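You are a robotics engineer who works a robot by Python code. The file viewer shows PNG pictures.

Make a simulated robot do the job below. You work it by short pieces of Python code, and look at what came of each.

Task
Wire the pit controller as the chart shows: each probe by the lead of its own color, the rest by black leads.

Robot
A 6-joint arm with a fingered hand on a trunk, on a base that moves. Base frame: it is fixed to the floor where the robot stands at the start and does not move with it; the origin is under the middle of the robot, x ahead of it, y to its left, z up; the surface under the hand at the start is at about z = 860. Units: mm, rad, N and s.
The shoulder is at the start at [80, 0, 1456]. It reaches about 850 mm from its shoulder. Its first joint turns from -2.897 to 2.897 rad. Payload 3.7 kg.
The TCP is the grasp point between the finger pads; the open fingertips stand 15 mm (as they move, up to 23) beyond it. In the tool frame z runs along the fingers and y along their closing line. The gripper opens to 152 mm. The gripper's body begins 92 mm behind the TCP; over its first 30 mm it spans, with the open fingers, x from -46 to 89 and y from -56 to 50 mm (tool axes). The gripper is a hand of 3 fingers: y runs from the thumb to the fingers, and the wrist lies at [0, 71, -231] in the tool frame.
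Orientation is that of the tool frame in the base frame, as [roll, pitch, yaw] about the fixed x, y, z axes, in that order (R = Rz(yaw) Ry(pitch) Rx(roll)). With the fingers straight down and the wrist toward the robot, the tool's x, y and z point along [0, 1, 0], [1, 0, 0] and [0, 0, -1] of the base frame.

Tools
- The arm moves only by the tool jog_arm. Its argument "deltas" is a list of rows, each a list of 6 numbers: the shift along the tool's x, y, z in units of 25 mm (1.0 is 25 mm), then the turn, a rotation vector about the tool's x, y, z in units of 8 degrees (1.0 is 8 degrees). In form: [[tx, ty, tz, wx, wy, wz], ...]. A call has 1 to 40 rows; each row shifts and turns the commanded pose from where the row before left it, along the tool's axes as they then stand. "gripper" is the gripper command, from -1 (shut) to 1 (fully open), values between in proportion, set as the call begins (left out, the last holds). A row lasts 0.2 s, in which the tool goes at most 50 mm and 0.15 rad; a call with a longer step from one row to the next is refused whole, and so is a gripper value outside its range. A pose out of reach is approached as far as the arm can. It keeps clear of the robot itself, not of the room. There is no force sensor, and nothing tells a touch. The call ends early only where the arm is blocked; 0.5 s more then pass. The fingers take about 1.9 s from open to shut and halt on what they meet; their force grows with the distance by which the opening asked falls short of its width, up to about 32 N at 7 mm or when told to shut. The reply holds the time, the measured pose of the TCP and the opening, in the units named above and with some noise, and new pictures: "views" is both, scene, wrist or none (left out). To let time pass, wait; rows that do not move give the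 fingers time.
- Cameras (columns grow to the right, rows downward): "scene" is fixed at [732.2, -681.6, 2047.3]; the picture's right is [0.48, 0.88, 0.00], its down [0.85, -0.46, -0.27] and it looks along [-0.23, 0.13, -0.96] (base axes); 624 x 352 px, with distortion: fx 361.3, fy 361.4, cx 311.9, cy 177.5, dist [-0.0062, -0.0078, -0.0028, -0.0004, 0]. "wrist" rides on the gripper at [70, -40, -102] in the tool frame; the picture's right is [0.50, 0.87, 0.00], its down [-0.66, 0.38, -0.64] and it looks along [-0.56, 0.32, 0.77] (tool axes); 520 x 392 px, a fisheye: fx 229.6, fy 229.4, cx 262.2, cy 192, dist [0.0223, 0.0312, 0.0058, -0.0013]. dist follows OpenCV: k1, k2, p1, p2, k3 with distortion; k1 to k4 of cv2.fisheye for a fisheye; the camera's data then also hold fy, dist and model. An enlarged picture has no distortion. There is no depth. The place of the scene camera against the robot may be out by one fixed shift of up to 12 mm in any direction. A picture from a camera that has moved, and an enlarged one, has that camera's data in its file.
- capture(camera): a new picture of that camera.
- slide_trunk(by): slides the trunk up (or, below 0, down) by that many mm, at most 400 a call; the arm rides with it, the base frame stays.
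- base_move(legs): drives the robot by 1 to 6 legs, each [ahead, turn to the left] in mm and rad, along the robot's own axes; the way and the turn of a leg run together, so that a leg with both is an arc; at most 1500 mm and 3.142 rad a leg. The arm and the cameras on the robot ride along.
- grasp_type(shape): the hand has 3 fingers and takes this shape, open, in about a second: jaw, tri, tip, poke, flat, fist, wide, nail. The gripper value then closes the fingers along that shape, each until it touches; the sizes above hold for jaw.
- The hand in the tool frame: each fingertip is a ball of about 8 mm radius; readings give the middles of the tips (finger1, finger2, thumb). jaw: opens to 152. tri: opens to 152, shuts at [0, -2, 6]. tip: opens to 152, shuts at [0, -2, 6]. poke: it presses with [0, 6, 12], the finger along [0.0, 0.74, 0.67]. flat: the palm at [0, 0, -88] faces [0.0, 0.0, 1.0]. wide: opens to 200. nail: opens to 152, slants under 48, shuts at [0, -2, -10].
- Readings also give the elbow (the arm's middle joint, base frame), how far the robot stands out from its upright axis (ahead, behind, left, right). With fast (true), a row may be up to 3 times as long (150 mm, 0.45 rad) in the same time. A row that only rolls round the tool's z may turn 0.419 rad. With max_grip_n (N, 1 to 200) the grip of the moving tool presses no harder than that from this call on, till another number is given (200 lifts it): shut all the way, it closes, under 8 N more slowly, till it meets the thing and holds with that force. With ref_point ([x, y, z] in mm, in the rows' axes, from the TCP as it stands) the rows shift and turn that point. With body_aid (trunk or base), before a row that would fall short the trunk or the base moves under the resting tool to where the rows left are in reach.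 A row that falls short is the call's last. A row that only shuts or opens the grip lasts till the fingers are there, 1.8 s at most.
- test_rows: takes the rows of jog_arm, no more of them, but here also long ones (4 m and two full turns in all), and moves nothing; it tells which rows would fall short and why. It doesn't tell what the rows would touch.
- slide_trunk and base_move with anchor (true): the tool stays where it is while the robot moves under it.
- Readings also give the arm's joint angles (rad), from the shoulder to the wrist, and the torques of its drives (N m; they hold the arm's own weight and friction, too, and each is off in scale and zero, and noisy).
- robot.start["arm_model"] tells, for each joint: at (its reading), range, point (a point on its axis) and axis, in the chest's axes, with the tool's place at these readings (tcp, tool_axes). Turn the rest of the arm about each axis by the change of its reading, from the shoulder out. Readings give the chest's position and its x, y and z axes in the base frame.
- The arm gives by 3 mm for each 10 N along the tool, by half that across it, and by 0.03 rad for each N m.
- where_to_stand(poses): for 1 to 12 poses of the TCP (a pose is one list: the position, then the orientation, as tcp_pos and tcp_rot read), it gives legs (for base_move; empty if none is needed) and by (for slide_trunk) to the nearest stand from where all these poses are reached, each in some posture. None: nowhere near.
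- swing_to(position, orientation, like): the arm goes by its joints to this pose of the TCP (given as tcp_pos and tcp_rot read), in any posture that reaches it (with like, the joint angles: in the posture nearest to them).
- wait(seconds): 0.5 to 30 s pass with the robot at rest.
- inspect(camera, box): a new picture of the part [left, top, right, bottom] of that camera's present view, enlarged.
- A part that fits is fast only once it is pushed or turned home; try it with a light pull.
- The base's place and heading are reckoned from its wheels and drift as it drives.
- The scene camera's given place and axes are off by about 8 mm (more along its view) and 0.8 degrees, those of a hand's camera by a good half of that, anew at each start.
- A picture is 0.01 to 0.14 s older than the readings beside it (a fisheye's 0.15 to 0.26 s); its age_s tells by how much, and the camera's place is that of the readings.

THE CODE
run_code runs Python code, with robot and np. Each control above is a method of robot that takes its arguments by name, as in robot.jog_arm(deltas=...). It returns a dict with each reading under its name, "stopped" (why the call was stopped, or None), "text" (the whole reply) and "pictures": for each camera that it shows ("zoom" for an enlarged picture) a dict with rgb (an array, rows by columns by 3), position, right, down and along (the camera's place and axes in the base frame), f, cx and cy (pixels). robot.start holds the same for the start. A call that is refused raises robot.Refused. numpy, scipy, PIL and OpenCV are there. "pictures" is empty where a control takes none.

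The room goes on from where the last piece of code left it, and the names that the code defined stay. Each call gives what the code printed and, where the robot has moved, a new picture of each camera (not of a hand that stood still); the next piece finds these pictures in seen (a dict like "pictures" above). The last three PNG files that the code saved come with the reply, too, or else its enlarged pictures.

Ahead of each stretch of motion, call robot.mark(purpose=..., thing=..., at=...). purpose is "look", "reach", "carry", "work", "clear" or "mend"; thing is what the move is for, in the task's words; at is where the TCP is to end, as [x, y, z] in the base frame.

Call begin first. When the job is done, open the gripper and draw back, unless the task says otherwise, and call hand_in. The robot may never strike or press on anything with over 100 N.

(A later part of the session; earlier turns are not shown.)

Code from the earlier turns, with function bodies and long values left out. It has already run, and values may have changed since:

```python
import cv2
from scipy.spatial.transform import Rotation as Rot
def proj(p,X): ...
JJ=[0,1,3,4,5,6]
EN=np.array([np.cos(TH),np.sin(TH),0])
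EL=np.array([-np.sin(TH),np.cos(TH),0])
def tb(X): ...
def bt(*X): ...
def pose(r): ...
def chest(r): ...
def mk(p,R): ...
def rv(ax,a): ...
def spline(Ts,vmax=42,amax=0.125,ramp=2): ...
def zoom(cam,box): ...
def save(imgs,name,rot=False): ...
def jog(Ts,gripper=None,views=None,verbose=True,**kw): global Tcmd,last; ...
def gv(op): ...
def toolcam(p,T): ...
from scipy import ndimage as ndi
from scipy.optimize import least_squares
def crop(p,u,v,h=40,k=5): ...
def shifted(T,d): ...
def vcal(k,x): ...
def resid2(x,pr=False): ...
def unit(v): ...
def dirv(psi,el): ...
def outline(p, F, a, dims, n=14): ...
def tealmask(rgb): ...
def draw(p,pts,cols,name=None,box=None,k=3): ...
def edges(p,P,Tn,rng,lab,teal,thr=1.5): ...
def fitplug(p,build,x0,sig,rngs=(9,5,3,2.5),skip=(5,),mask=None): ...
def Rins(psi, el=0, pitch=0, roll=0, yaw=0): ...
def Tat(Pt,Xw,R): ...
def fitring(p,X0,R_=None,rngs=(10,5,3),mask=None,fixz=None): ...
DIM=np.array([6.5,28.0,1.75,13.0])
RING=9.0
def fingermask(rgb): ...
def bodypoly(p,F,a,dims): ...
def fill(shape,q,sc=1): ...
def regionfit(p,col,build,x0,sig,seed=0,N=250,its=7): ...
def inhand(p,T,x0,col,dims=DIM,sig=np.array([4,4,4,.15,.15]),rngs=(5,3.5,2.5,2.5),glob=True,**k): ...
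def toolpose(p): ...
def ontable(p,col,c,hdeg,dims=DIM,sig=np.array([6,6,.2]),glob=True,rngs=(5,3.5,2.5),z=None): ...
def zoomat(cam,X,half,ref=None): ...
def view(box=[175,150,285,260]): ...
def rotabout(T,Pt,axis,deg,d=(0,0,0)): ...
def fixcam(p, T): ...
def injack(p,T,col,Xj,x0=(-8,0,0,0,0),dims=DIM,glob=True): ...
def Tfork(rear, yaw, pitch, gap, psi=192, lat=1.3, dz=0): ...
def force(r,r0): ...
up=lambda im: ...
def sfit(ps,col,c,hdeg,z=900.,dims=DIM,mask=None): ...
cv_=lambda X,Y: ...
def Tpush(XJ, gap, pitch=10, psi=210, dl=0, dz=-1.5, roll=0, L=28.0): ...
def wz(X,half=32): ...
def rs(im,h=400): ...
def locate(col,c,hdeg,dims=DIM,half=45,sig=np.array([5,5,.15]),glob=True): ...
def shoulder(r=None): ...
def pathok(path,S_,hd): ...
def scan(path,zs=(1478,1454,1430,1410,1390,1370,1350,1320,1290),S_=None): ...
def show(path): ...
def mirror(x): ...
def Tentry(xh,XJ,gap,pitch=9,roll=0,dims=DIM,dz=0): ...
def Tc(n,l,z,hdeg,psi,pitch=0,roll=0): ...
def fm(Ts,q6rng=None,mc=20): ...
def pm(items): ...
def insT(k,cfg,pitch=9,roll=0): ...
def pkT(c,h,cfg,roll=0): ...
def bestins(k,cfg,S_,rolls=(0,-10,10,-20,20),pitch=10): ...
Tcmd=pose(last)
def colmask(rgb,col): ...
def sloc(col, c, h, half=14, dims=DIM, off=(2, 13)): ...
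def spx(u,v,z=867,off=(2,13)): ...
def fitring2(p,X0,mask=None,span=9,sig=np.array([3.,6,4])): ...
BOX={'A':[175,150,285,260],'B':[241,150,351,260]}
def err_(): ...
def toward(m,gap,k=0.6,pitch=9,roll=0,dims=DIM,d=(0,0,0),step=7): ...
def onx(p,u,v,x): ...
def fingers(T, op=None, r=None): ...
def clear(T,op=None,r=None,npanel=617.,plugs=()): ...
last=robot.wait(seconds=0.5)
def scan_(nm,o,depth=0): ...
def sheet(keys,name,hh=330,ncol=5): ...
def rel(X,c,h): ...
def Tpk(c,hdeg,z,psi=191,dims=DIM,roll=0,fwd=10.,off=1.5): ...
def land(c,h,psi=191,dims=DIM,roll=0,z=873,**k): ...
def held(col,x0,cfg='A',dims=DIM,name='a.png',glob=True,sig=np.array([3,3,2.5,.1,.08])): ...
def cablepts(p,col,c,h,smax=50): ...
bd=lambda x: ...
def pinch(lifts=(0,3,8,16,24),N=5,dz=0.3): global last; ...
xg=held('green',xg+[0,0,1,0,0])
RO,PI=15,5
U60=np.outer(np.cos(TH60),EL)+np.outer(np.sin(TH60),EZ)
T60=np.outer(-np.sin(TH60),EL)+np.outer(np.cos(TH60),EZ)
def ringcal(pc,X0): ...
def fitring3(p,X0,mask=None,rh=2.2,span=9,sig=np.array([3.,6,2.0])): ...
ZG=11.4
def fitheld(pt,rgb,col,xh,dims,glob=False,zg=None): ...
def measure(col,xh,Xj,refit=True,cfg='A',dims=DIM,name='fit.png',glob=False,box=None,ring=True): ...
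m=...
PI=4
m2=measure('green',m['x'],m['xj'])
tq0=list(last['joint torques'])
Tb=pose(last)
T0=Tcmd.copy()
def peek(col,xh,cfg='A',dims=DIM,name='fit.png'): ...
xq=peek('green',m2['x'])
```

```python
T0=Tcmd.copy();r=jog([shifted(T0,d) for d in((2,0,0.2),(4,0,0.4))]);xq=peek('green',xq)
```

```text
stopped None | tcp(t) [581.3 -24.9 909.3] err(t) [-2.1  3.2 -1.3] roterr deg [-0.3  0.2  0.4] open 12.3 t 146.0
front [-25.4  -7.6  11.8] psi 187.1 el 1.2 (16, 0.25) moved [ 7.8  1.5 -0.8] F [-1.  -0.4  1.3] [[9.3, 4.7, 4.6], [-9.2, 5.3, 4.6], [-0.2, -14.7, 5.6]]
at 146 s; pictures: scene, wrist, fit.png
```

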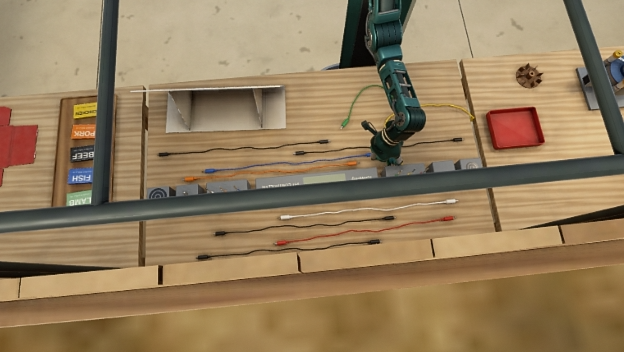

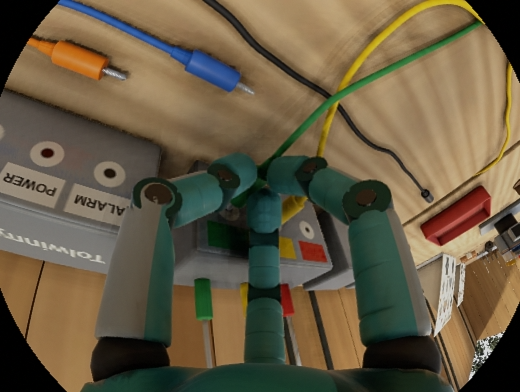

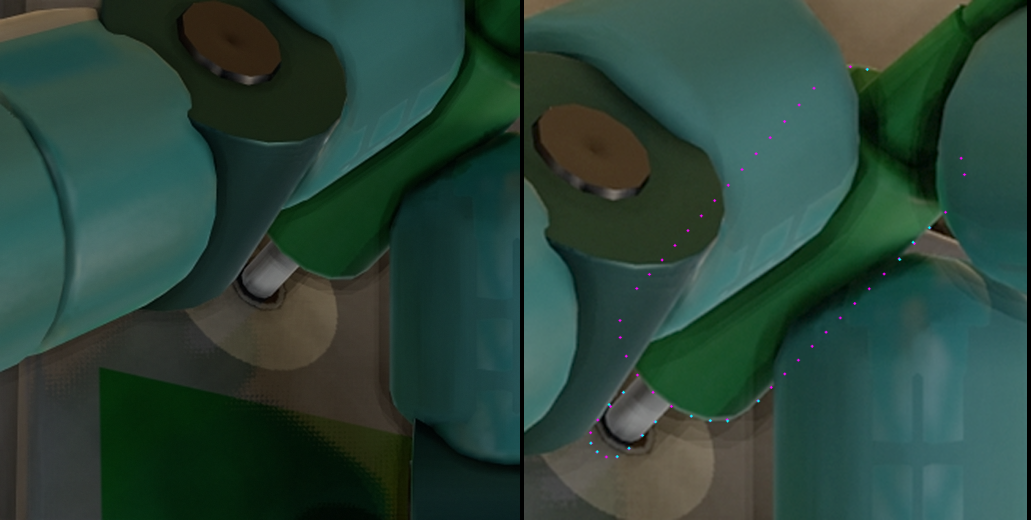

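```python
def depth(col,xh,Xj,cfg='A',dims=DIM,name='fit.png'):
    # the hole lies on the plug's axis: meet the ring's centre ray with that axis
    m=measure(col,xh,Xj,cfg=cfg,dims=dims,name=name);T=m['T'];o=tb(fixcam(m['p'],T)['position']);d=unit(m['xj']-o)
    F=tb(T[:3,:3]@m['x'][:3]+T[:3,3]);s_,t_=np.linalg.lstsq(np.c_[m['a'],-d],o-F,rcond=None)[0]
    X=F+m['a']*s_;print('pin showing %.1f depth %.1f hole at'%(s_,dims[3]-s_),X,'miss',np.round(np.linalg.norm(o+d*t_-X),1));m['hole']=X;m['depth']=dims[3]-s_;return m
m3=depth('green',xq,[616.5,-29,901.5])
```

```text
front [-25.4  -7.3  12.5] psi 186.2 el 3.3 tip [-38.3  -8.7  13.3] (19, 0.27)
jack [614.  -28.7 901.9] (23, 0, 0.23) tip-jack [ 7.2  3.8 -4. ] plug yaw 2.4 pitch 0.6
pin showing 10.7 depth 2.3 hole at [618.9 -25.  897.9] miss 0.3
at 146 s; pictures: fit.png
```

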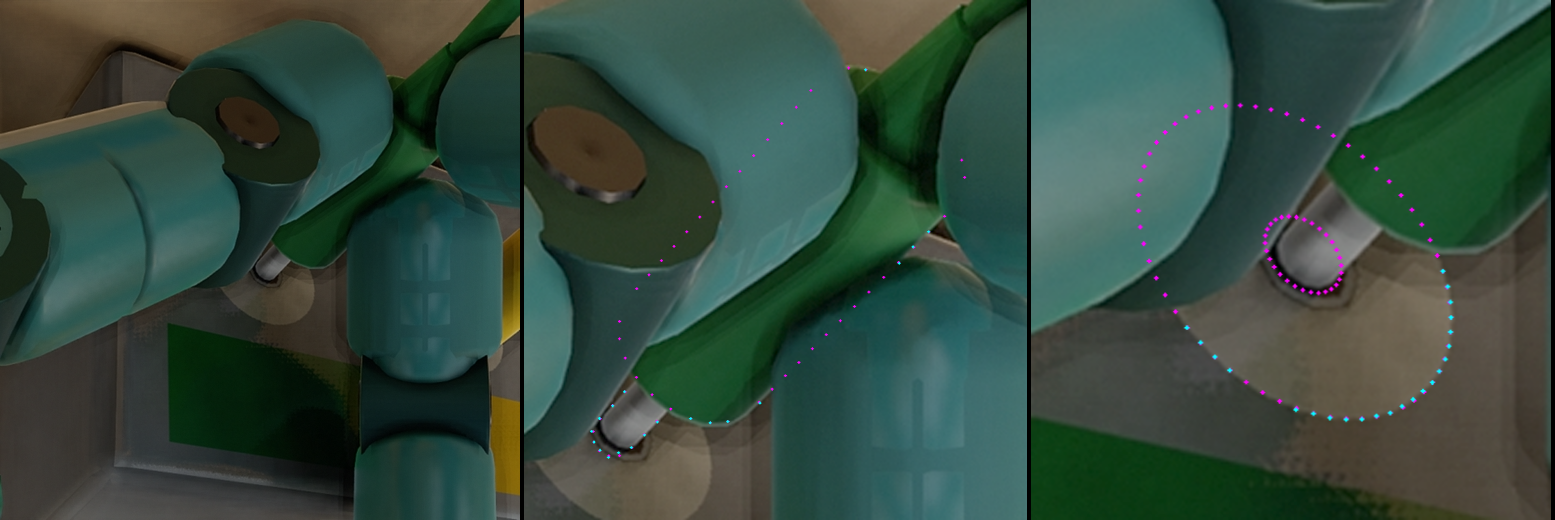

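```python
print(clear(pose(last),r=[11,12,14.7],npanel=618.9))
T0=Tcmd.copy();r=jog([shifted(T0,d) for d in((1.5,0.3,0),(3,0.6,0))]);print(force(last,tq0),last['fingertips']);m3=depth('green',m3['x'],[617.5,-28,900])
```

```text
[ 3.3 31.7]
stopped None | tcp(t) [581.9 -25.5 911.2] err(t) [-4.5  2.   0.6] roterr deg [-0.   0.1  0.4] open 11.9 t 146.6
[-1.7 -0.9  3.4] [[9.3, 4.7, 4.6], [-9.2, 5.3, 4.6], [-0.2, -14.7, 5.6]]
front [-25.1  -7.5  12.4] psi 186.2 el 2.7 tip [-38.   -8.8  13. ] (18, 0.27)
jack [613.7 -29.5 904. ] (22, 0, 0.24) tip-jack [ 7.7  3.8 -3.9] plug yaw 2.2 pitch 1.3
pin showing 10.1 depth 2.9 hole at [618.5 -25.8 900. ] miss 0.3
at 147 s; pictures: scene, wrist, fit.png
```

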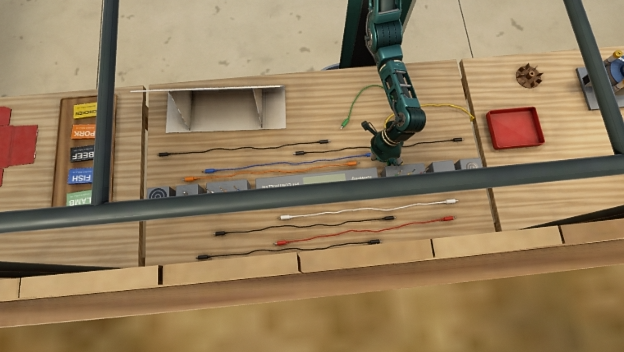

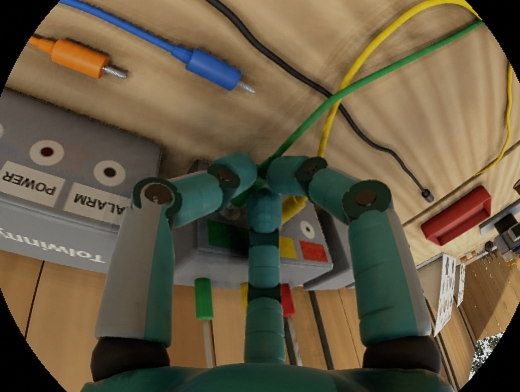

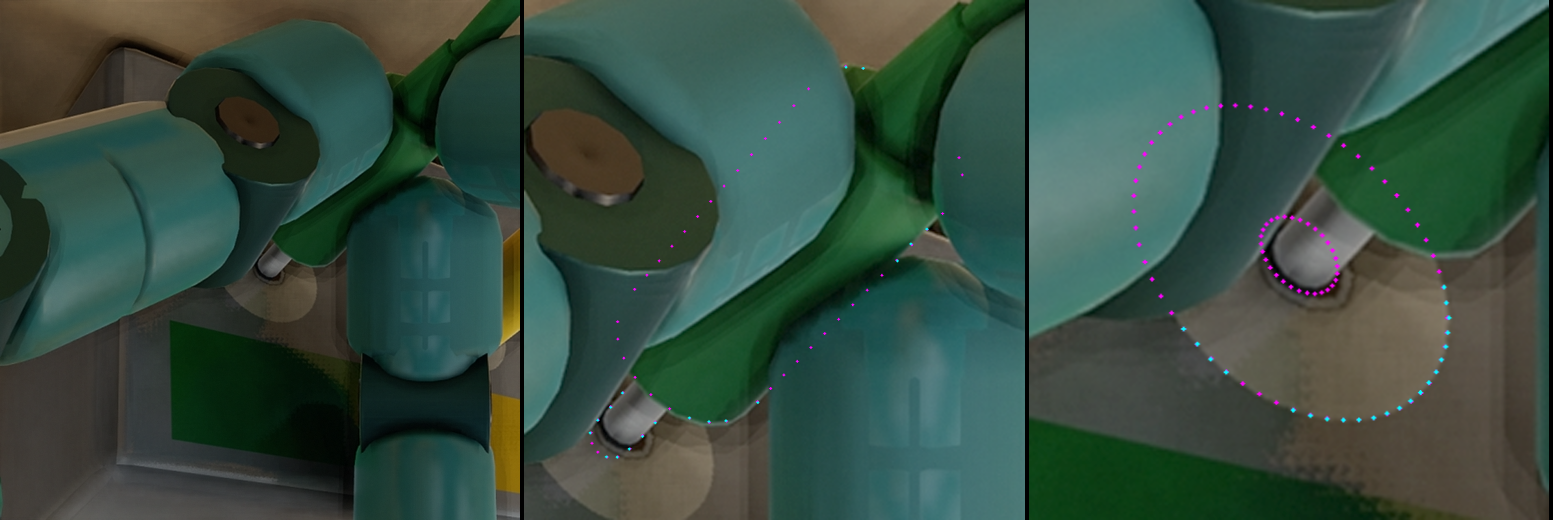

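```python
rr=robot.capture(camera='wrist');print([k for k in rr.keys()]);print(rr['text'][:600])
rr=robot.test_rows(deltas=[[0,0,0,0,0,0]]);print(rr.keys(),rr['text'][:400])
P_=[];
for i in range(12):
    p=robot.capture(camera='wrist')['pictures']['wrist'];P_.append(tb(toolpose(p)[:3,3]))
P_=np.array(P_);print(P_.mean(0),P_.std(0),tb(pose(last)[:3,3]))
```

```text
['stopped', 'text', 'taken', 'pictures']
taken
dict_keys(['stopped', 'text', 'every row is in reach', 'fingertips at the last pose, as now bent (base frame)', 'pictures']) every row is in reach
fingertips at the last pose, as now bent (base frame): [[522.0, -248.0, 908.0], [540.0, -252.0, 909.0], [526.0, -267.0, 902.0]]
[581.4 -26.1 910.6] [0. 0. 0.] [581.9 -25.5 911.2]
at 147 s; pictures: scene, wrist
```

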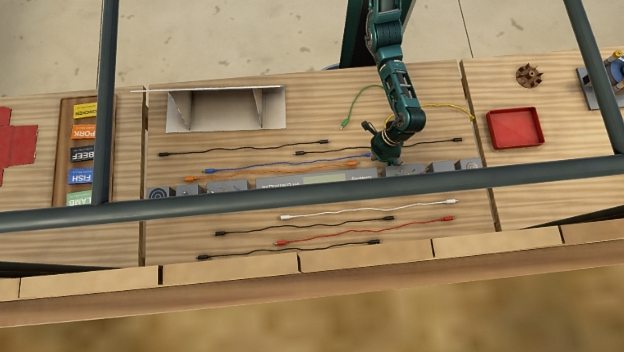

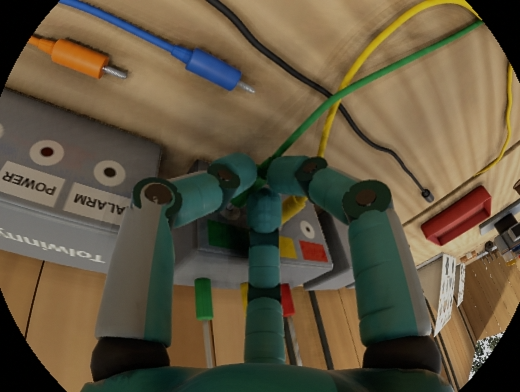

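```python
T0=Tcmd.copy();r=jog([shifted(T0,d) for d in((1.2,0.3,0.2),(2.5,0.6,0.4))]);print(force(last,tq0),last['fingertips']);m3=depth('green',m3['x'],[617.5,-28,900])
```

```text
stopped None | tcp(t) [582.3 -25.3 911.4] err(t) [-6.5  1.6  0.4] roterr deg [-0.   0.1  0.4] open 11.6 t 147.2
[-2.4 -1.2  3.4] [[9.3, 4.7, 4.6], [-9.2, 5.3, 4.6], [-0.2, -14.7, 5.6]]
front [-24.7  -7.7  12.4] psi 186.0 el 2.9 tip [-37.6  -9.   13.1] (18, 0.24)
jack [613.9 -29.3 903.8] (21, 0, 0.23) tip-jack [ 7.6  3.6 -3.7] plug yaw 2.5 pitch 1.1
pin showing 9.9 depth 3.1 hole at [618.5 -25.8 900. ] miss 0.3
at 147 s; pictures: scene, wrist, fit.png
```

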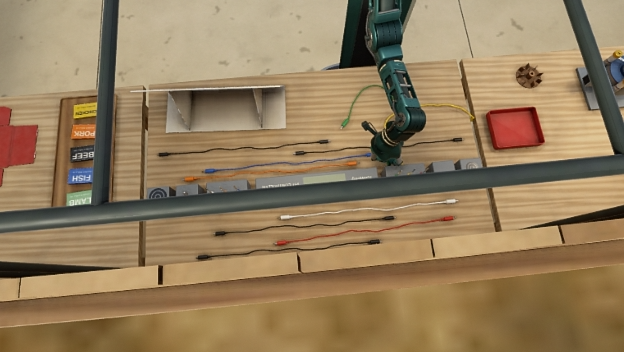

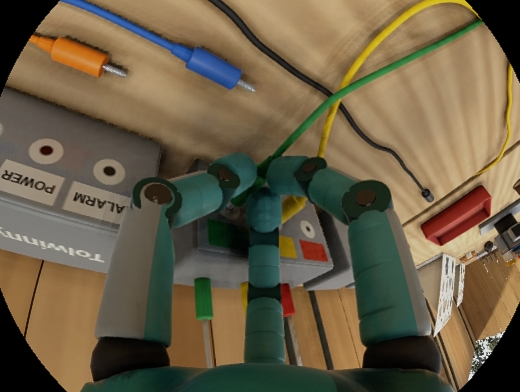

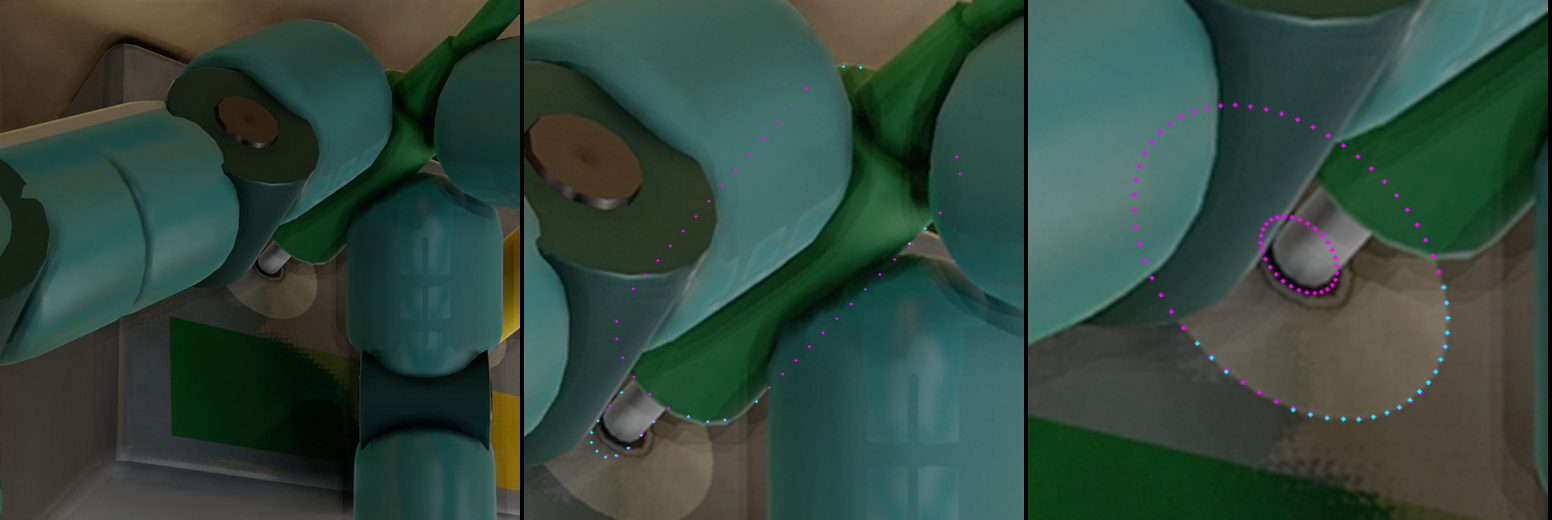

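```python
_am=robot.start['arm_model'];_AX=np.array(_am['axis']);_PT=np.array(_am['point']);_Q0=np.array(_am['at']);_TT=np.eye(4);_TT[:3,:3]=np.array(_am['tool_axes']).T;_TT[:3,3]=_am['tcp']
def fk(q,full=False):
    T=np.eye(4);pts=[];axs=[]
    for i in JJ:
        a=_AX[i]/np.linalg.norm(_AX[i]);pts.append(T[:3,:3]@_PT[i]+T[:3,3]);axs.append(T[:3,:3]@a)
        R=Rot.from_rotvec(a*(q[i]-_Q0[i])).as_matrix();M=np.eye(4);M[:3,:3]=R;M[:3,3]=_PT[i]-R@_PT[i];T=T@M
    T=T@_TT
    return (T,np.array(pts),np.array(axs)) if full else T
print(tb((chest(last)@fk(np.array(last['joint angles'])))[:3,3]),force(last,tq0),np.array(last['joint torques'])-tq0)
import types
def names(co):
    out=set(co.co_names)
    for k in co.co_consts:
        if isinstance(k,types.CodeType): out|=names(k)
    return out
used=set()
for k,v in list(globals().items()):
    if isinstance(v,types.FunctionType) and k in 'ray onz onn proj tri pose chest mk rv shifted line spline rows_of jog gv vok pathok show scan shoulder Rdown Rgrip Rins Tat Tc Tgrip Tpick Tpk Tentry Tpush Tfork zoom zoomat wz cal fixcam toolpose toolcam regionfit fitplug fitring locate measure injack force bt tb bestins insT pkT aik dirv fill draw fingers clear sloc vz vy'.split(): used|=names(v.__code__)
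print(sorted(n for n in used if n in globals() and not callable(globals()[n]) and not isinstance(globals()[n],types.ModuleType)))
```

```text
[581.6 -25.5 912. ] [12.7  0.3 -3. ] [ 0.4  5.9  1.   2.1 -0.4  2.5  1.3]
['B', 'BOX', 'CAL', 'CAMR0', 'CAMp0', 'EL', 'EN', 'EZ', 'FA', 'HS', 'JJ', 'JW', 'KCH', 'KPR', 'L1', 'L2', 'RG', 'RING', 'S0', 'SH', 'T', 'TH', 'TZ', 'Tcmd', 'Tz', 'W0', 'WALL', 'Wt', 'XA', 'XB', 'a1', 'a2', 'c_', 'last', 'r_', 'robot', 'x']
at 147 s; pictures: none, as the robot has not moved
```

```python
a_=m2['p']['rgb'].astype(float);b_=m3['p']['rgb'].astype(float)
ov=np.stack([a_[...,1],b_[...,1],b_[...,1]],-1);ov=np.clip(ov*2,0,255)
z1=zoom('wrist',[200,200,330,330]);z2=zoom('scene',[365,135,418,175])
save([ov.astype(np.uint8),np.clip(z1['rgb']*1.6,0,255).astype(np.uint8)],'a.png');save([rs(z2['rgb'],520)],'b.png');z1c=fixcam(z1,pose(last))
```

```text
at 147 s; pictures: a.png, b.png
```

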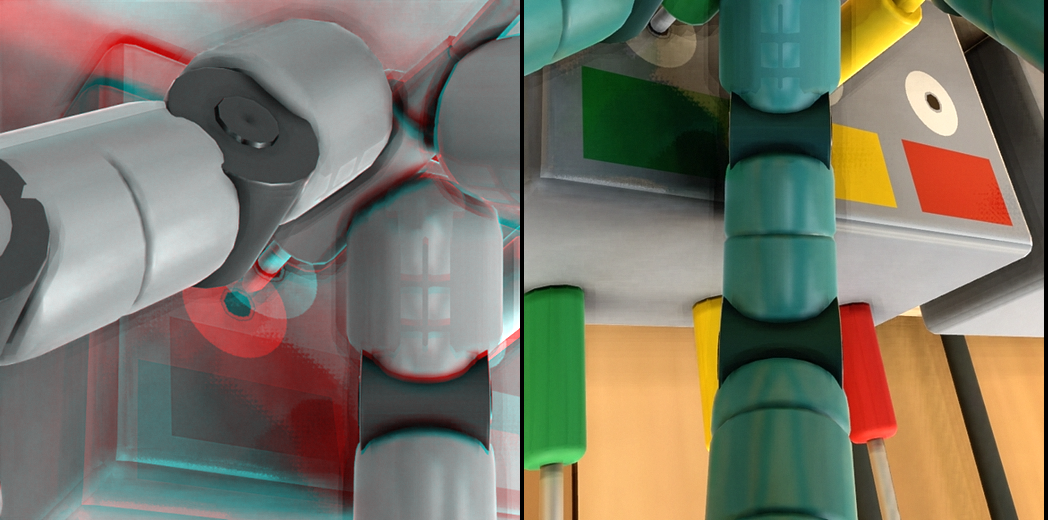

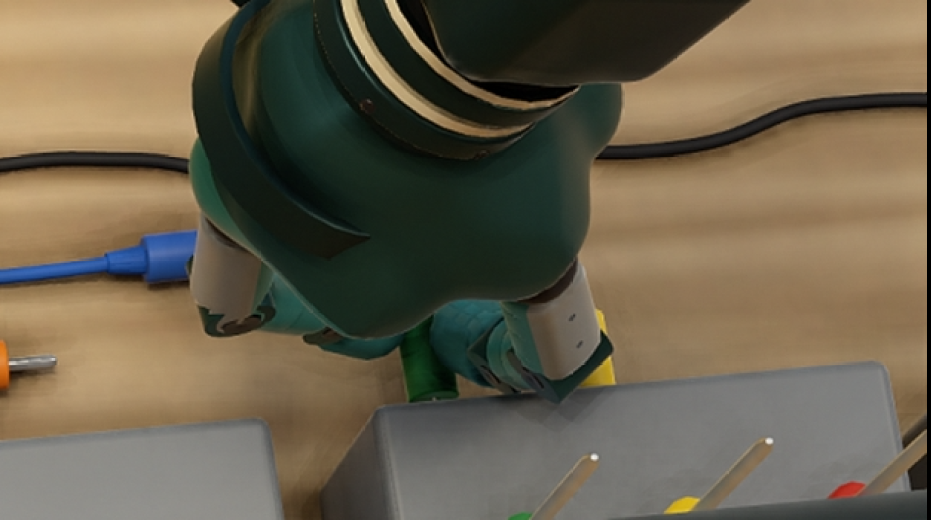

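```python
def about(T,X,axis,deg):
    R=rv(axis,np.radians(deg));Xb=bt(X);return mk(Xb+R@(T[:3,3]-Xb),R@T[:3,:3])
Tq=Tcmd.copy();piv=m3['hole']+[6.5,0,0]
r=jog([shifted(about(Tq,piv,-EL,d),(-1,0,0)) for d in(2.5,5)]);print(force(last,tq0),last['fingertips']);m3=depth('green',m3['x'],[617.5,-28,900])
```

```text
stopped None | tcp(t) [583.4 -25.1 908.5] err(t) [-3.6  1.8  0.7] roterr deg [-0.1  0.3  0.1] open 11.5 t 147.9
[ 7.2  1.1 -2.2] [[9.3, 4.7, 4.6], [-9.2, 5.3, 4.6], [-0.2, -14.7, 5.6]]
front [-24.5  -8.   12. ] psi 186.8 el 1.7 tip [-37.4  -9.6  12.4] (13, 0.29)
jack [617.9 -26.3 900.4] (16, 2, 0.18) tip-jack [ 5.4 -0.   0.6] plug yaw 1.2 pitch 6.9
pin showing 7.5 depth 5.5 hole at [617.8 -26.4 900.4] miss 0.1
at 148 s; pictures: scene, wrist, fit.png
```

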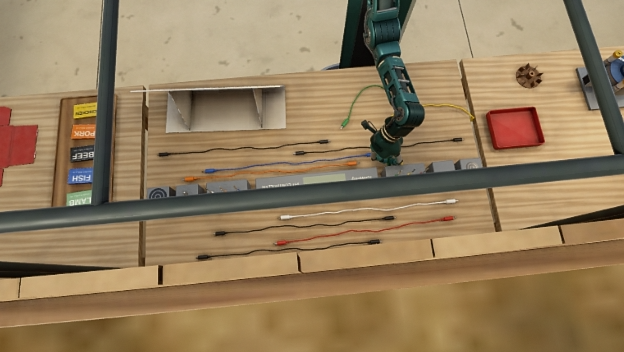

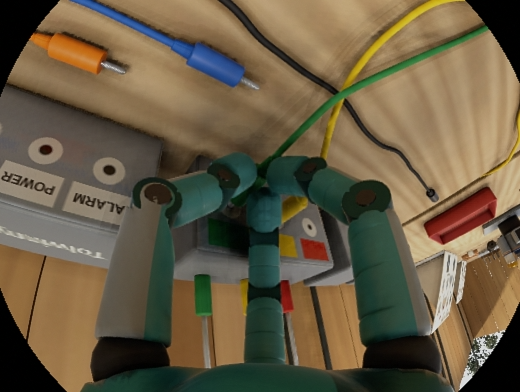

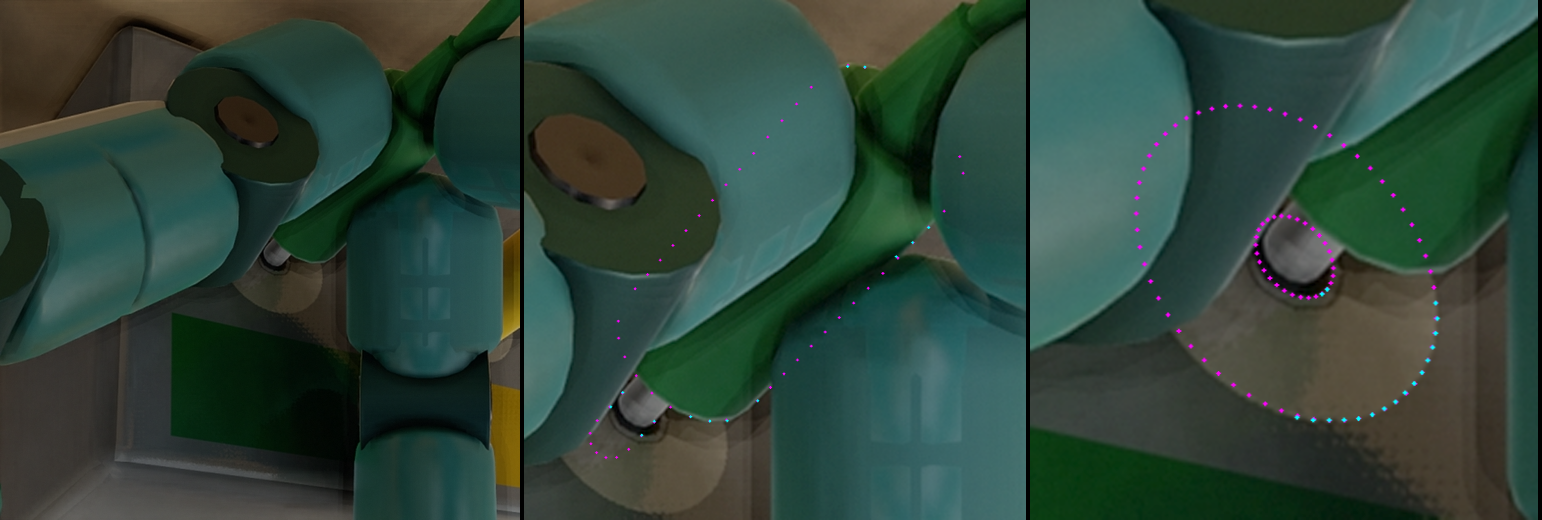

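```python
Tq=Tcmd.copy();piv=m3['hole']+[3.6,0,0]
r=jog([shifted(about(Tq,piv,-EL,d),(dn,0,0)) for d,dn in((1.5,-0.8),(3,-1.8))]);print(force(last,tq0),last['fingertips']);m3=depth('green',m3['x'],[617.8,-26.5,900.4]);print(clear(pose(last),r=[10.5,10.8,14.7],npanel=617.8))
```

```text
stopped None | tcp(t) [582.6 -26.3 907.4] err(t) [-2.3  0.6  1.4] roterr deg [-0.1  0.2  0.1] open 11.8 t 148.5
[ 4.3  0.7 -0.7] [[9.3, 4.7, 4.6], [-9.2, 5.3, 4.6], [-0.2, -14.7, 5.6]]
front [-24.2  -7.8  12.7] psi 186.3 el 3.8 tip [-37.1  -9.2  13.6] (15, 0.56)
jack [618.  -26.5 899.9] (12, 2, 0.12) tip-jack [ 4.7 -0.4  1.1] plug yaw 2.2 pitch 8.1
pin showing 7.6 depth 5.4 hole at [617.4 -27.1 900.3] miss 0.2
[ 6.6 30.2]
at 148 s; pictures: scene, wrist, fit.png
```

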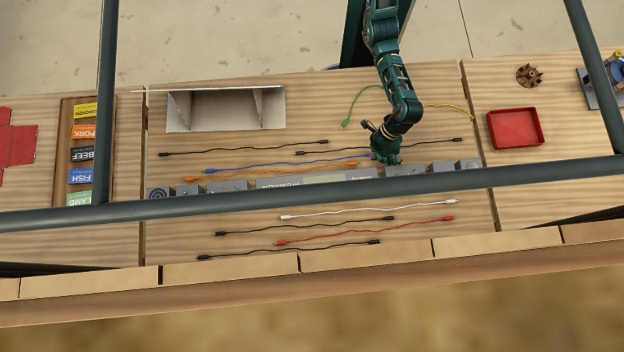

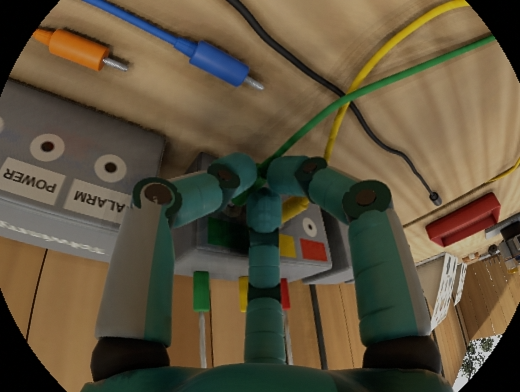

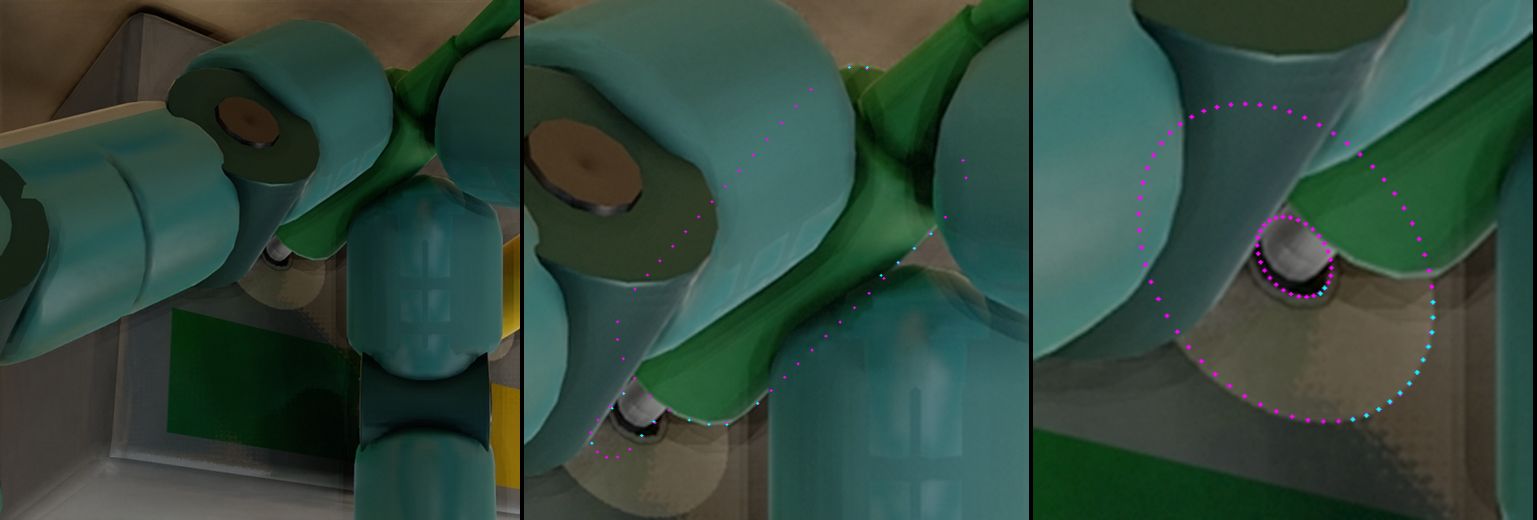

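```python
XJ=np.array([617.6,-26.8,900.5])
Tq=shifted(Tcmd,(-1.5,0,0));jog([Tcmd.copy(),Tq],gripper=gv(19))
p=zoom('wrist',BOX['A']);x,xj,ims=injack(p,pose(last),'green',XJ,x0=(-7.5,0,-1,0,0.15));save([p['rgb']]+ims[:1],'a.png');print(last['fingertips'])
```

```text
stopped None | tcp(t) [582.7 -26.1 907.3] err(t) [-0.7  0.8  1.3] roterr deg [ 0.1 -0.   0.2] open 18.5 t 150.0
jack [620.1 -24.7 897.8] (9, 0.09) front-jack [-9.7 -3.6 -0. ] tip-jack [ 3.2 -4.1  0.9] yaw -1.9 pitch 4.2 (25, 0.48)
[[12.0, 6.9, 4.0], [-14.9, 7.3, 5.0], [-0.5, -18.1, 6.6]]
at 150 s; pictures: scene, wrist, a.png
```

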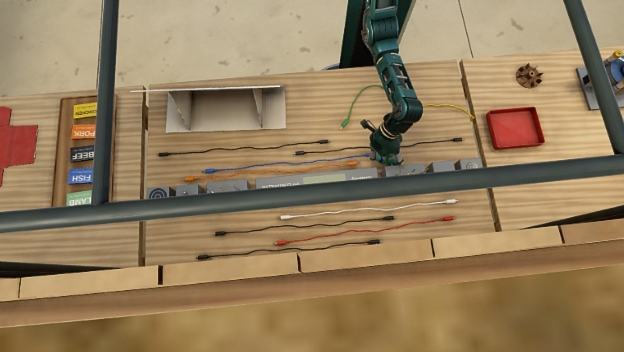

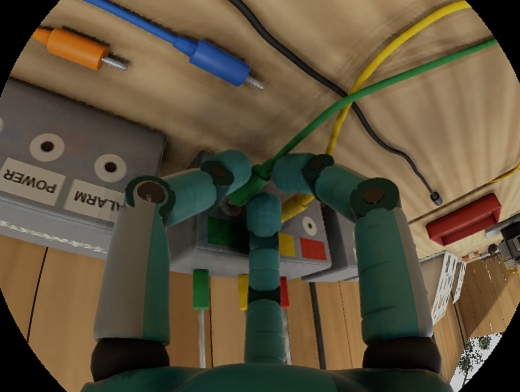

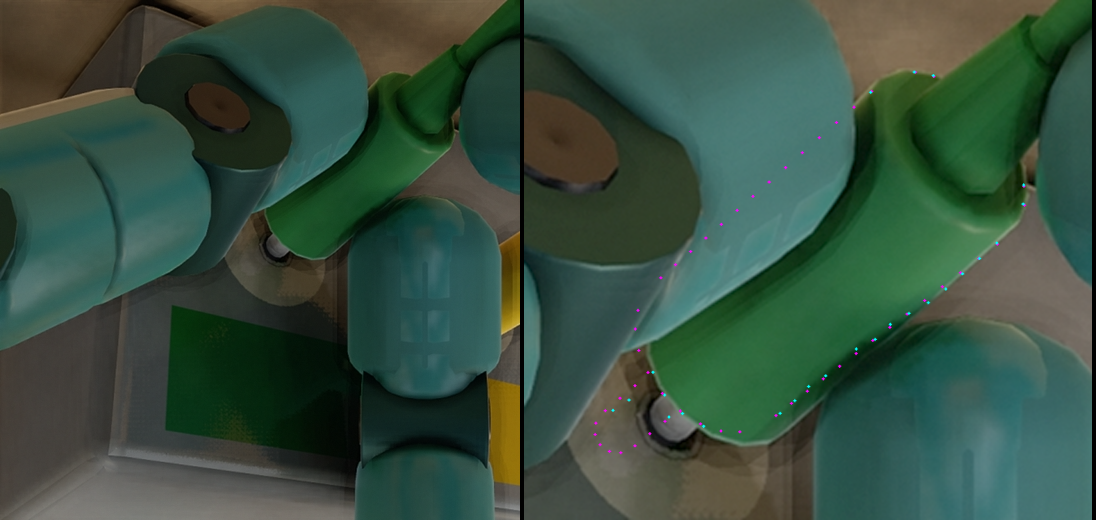

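```python
Tp=Tpush(XJ,9.5,psi=206,dz=-3.5,roll=5)
path=spline([Tcmd,shifted(about(Tcmd,XJ,EN,-4),(-7,0,0)),Tp],vmax=10,amax=0.12,ramp=1);assert show(path);print([clear(T,24,npanel=617.6,plugs=[12.7]).tolist() for T in path])
r=jog(path,gripper=gv(24))
p=zoom('wrist',[180,135,310,265]);x,xj,ims=injack(p,pose(last),'green',XJ,x0=(-6,0,-0.5,0,0.07));save([p['rgb']]+ims,'a.png');print(last['fingertips'])
```

```text
rows 5 margin 0.51 at 0 chart 271 probes 51 wall 294 jump 0.06 q end [-0.85, 0.26, 0.0, 1.42, -0.66, -1.39, -1.66]
[[3.6, 28.1, 12.1], [9.9, 29.1, 10.8], [15.2, 27.6, 9.4], [19.2, 25.4, 8.3], [20.6, 24.1, 7.5]]
stopped None | tcp(t) [566.2 -25.  902.5] err(t) [-0.7  1.9  0.8] roterr deg [-0. -0.  0.] open 23.1 t 151.4
jack [611.6 -30.  904.8] (23, 0.02) front-jack [-2.4  2.9 -4.5] tip-jack [10.5  3.6 -3.1] yaw 3.1 pitch 6.3 (23, 0.04)
[[16.3, 9.7, 6.3], [-18.0, 10.4, 5.5], [0.1, -20.0, 6.5]]
at 152 s; pictures: scene, wrist, a.png
```

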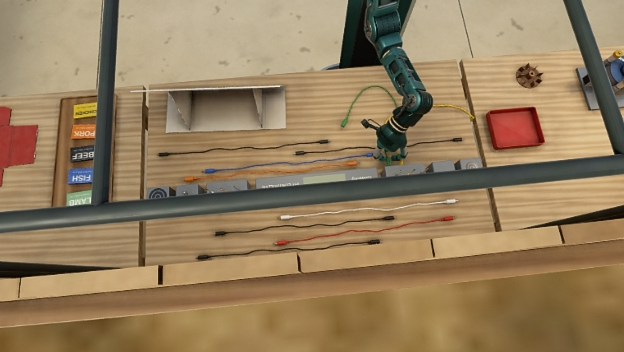

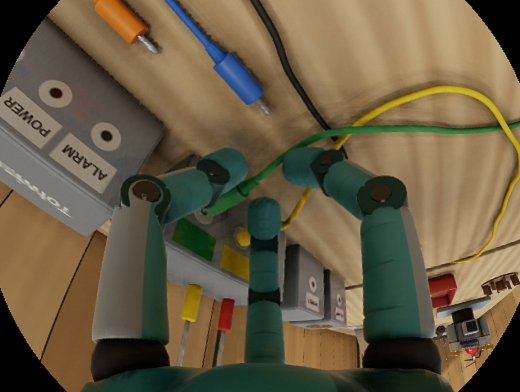

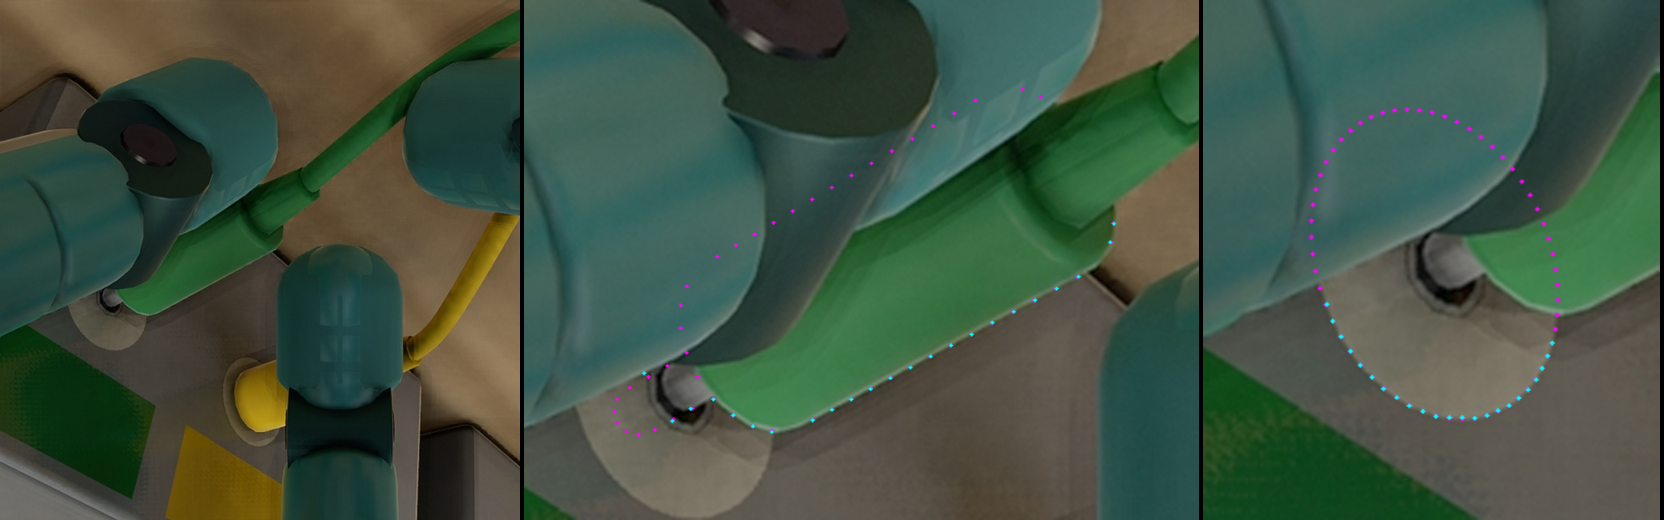

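```python
XJ=np.array([616.8,-26.8,901.0]);cor=np.array([0.5,-1.5,-0.6])
Tp=shifted(Tpush(XJ,9.5,psi=210,dz=-6.5,roll=3),cor)
jog([Tp],verbose=False)
jog([Tp.copy()],gripper=-1,max_grip_n=12);print(last['fingertips'])
tq0=list(last['joint torques'])
r=jog([shifted(Tpush(XJ,g,psi=210,dz=dz,roll=3),cor) for g,dz in((8.5,-5),(7,-3.5),(5,-3))]);print(force(last,tq0),last['fingertips'])
p=zoom('wrist',[180,135,310,265]);x,xj,ims=injack(p,pose(last),'green',XJ,x0=(-7,0,-0.5,0,0.03),glob=False);save([p['rgb']]+ims[:1],'a.png')
```

```text
stopped None | tcp(t) [565.1 -28.3 899.6] err(t) [-1.5  0.3  1. ] roterr deg [-0.2 -0.2 -0.1] open 5.7 t 157.2
[[7.8, 3.9, 7.5], [-10.7, 5.3, 6.3], [0.5, -13.8, 5.9]]
stopped None | tcp(t) [567.6 -27.7 901. ] err(t) [-3.5  0.8 -1.1] roterr deg [-0.2 -0.  -0. ] open 4.3 t 158.2
[ 3.8 -0.1  0. ] [[6.0, 3.0, 6.4], [-7.4, 4.4, 3.8], [-0.6, -12.1, 5.3]]
jack [610.2 -33.  905.7] (14, 0.04) front-jack [-0.6  6.1 -5.4] tip-jack [12.4  6.1 -5. ] yaw 0.2 pitch 2.0 (2, 0.0)
at 158 s; pictures: scene, wrist, a.png
```

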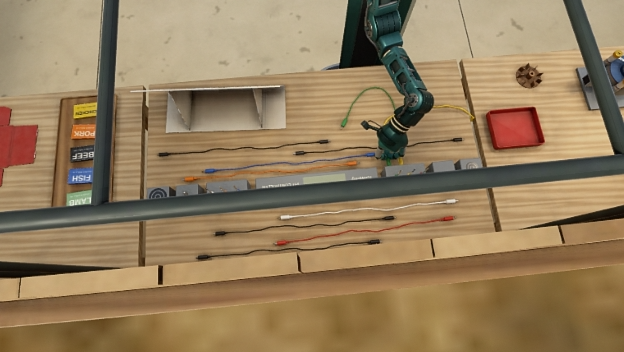

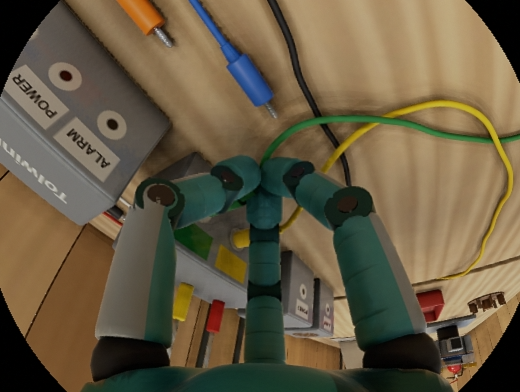

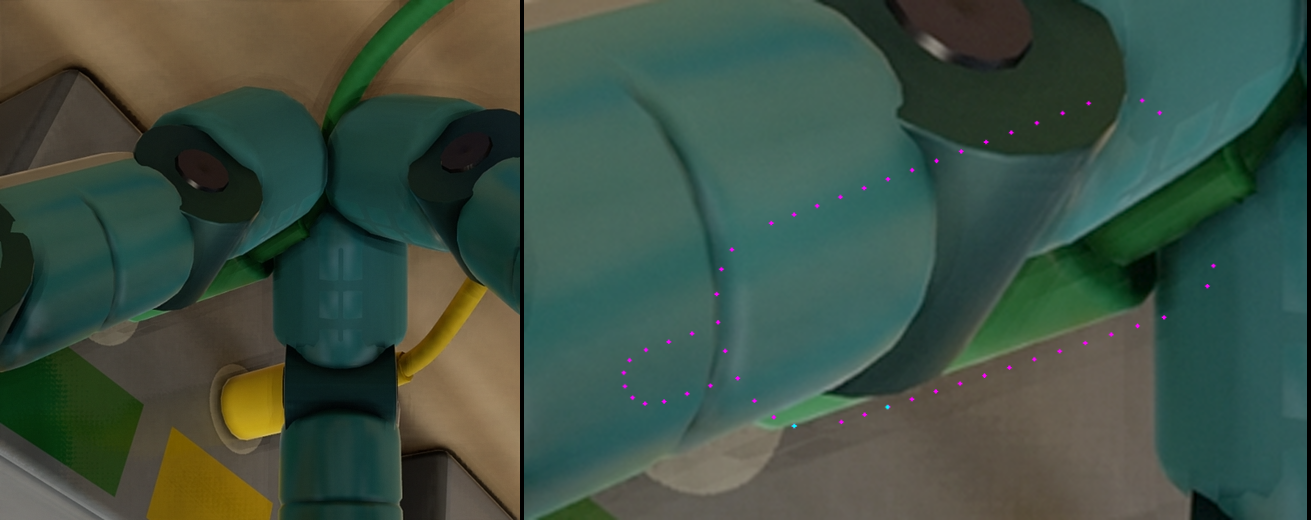

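```python
def pairmid(r=None,cfg='A'):
    r=last if r is None else r;f=np.array(r['fingertips']);T=pose(r);M=(f[1]+f[2])/2 if cfg=='A' else (f[0]+f[1])/2
    return tb(T[:3,:3]@M+T[:3,3])
print(pairmid()-XJ)
for i in range(3):
    Tq=Tcmd.copy();d=(3,1.5,2.0) if i==0 else (3,0,0.5)
    r=jog([shifted(Tq,np.array(d)*0.5),shifted(Tq,d)]);F=force(last,tq0);print('pair',pairmid()-XJ,'F',F,last['fingertips'])
    if F[0]>14: break
p=zoom('wrist',[180,135,310,265]);save([p['rgb']],'a.png')
```

```text
[-43.1  -2.1  -3.6]
stopped None | tcp(t) [569.1 -26.3 903.6] err(t) [-5.   0.8 -0.5] roterr deg [-0.2  0.1 -0. ] open 4.2 t 158.8
pair [-41.6  -0.7  -1. ] F [5.9 0.2 0.1] [[6.0, 3.0, 6.4], [-7.4, 4.4, 3.8], [-0.6, -12.1, 5.3]]
stopped None | tcp(t) [569.6 -25.6 903.7] err(t) [-7.5  1.4 -0.9] roterr deg [-0.3  0.3 -0.2] open 4.3 t 159.3
pair [-41.1  -0.   -0.9] F [10.2 -0.  -2.1] [[6.0, 3.0, 6.4], [-7.4, 4.4, 3.8], [-0.6, -12.1, 5.3]]
stopped None | tcp(t) [569.7 -25.7 903.4] err(t) [-10.4   1.3  -1.7] roterr deg [-0.1  0.6 -0.2] open 3.8 t 159.9
pair [-41.4  -0.3  -1.5] F [13.6 -0.3 -0.9] [[6.0, 3.0, 6.4], [-6.6, 4.5, 4.1], [-0.6, -12.1, 5.3]]
at 160 s; pictures: scene, wrist, a.png
```

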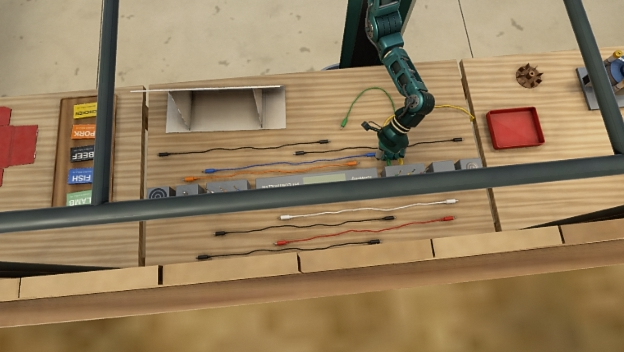

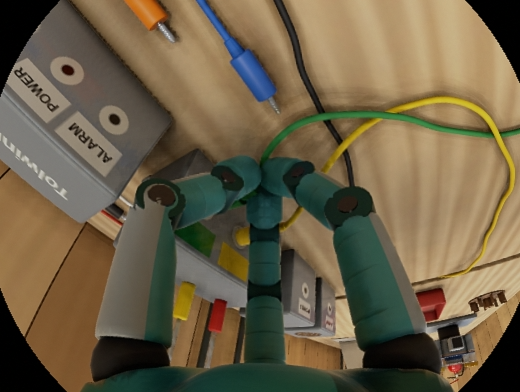

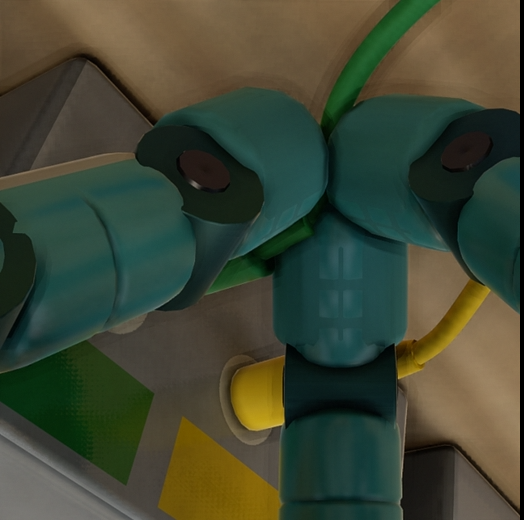

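```python
z2=zoom('scene',[372,145,418,171]);p=zoom('wrist',[195,165,275,245]);pc=fixcam(p,pose(last));im=np.clip(p['rgb']*1.7,0,255).astype(np.uint8).copy()
for g in(6,):
    P_,Tn,tag=outline(pc,bt(XJ+[-g,0,0]),EN,DIM)
    for uv in proj(pc,P_): cv2.circle(im,(int(uv[0]),int(uv[1])),2,(255,0,255),-1)
for uv in proj(pc,bt(XJ)+RING*U60): cv2.circle(im,(int(uv[0]),int(uv[1])),1,(0,255,255),-1)
T=pose(last)
for uv in proj(pc,np.array(last['fingertips'])@T[:3,:3].T+T[:3,3]): cv2.circle(im,(int(uv[0]),int(uv[1])),3,(255,255,0),-1)
save([im,rs(np.clip(z2['rgb']*1.3,0,255).astype(np.uint8),520)],'a.png')
```

```text
at 160 s; pictures: a.png
```

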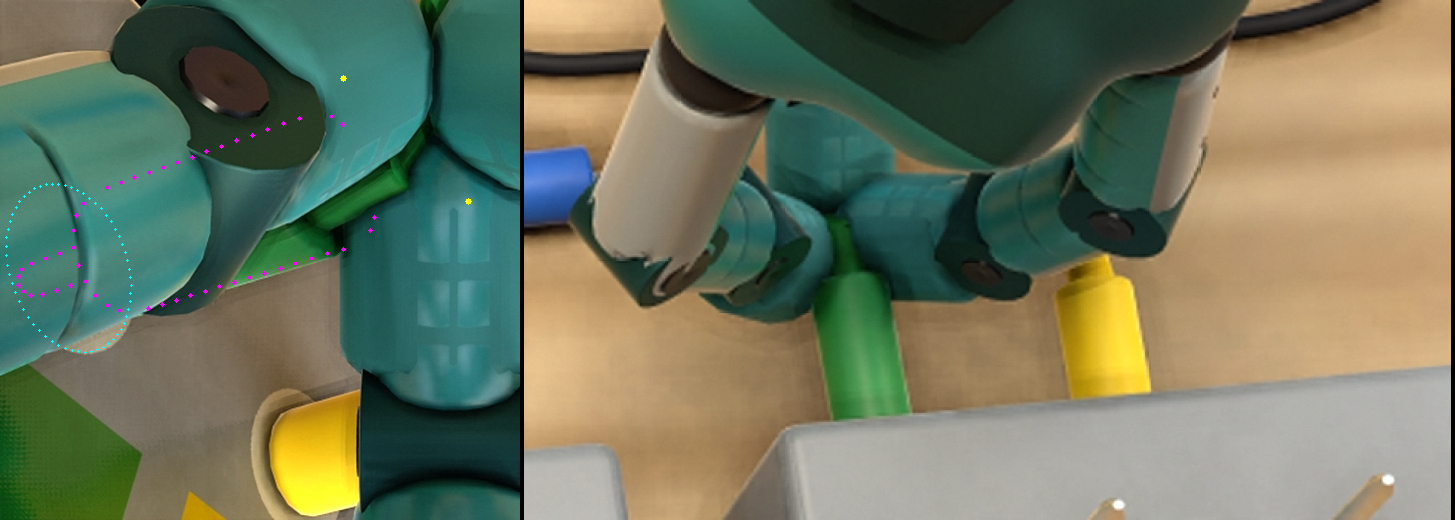

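```python
for i in range(3):
    Tq=Tcmd.copy();d=(3,0,0.7)
    r=jog([shifted(Tq,np.array(d)*0.5),shifted(Tq,d)]);F=force(last,tq0);pm_=pairmid()-XJ;print('pair',pm_,'F',F,last['fingertips'])
    if F[0]>20 or pm_[0]>-38: break
z2=zoom('scene',[372,145,418,171]);p=zoom('wrist',[180,135,310,265]);save([p['rgb'],rs(z2['rgb'],520)],'a.png')
```

```text
stopped None | tcp(t) [571.9 -25.7 904.5] err(t) [-11.2   1.3  -1.3] roterr deg [-0.2  0.7 -0.2] open 3.7 t 160.6
pair [-39.1  -0.3  -0.4] F [16.  -1.1 -1.7] [[6.0, 3.0, 6.4], [-6.6, 4.5, 4.1], [-0.6, -12.1, 5.3]]
stopped None | tcp(t) [574.  -26.9 904.1] err(t) [-12.1   0.1  -2.4] roterr deg [-0.3  0.7 -0.1] open 3.7 t 161.2
pair [-37.1  -1.5  -0.8] F [15.5 -0.8  0.7] [[6.0, 3.0, 6.4], [-6.6, 4.5, 4.1], [-0.6, -12.1, 5.3]]
at 161 s; pictures: scene, wrist, a.png
```

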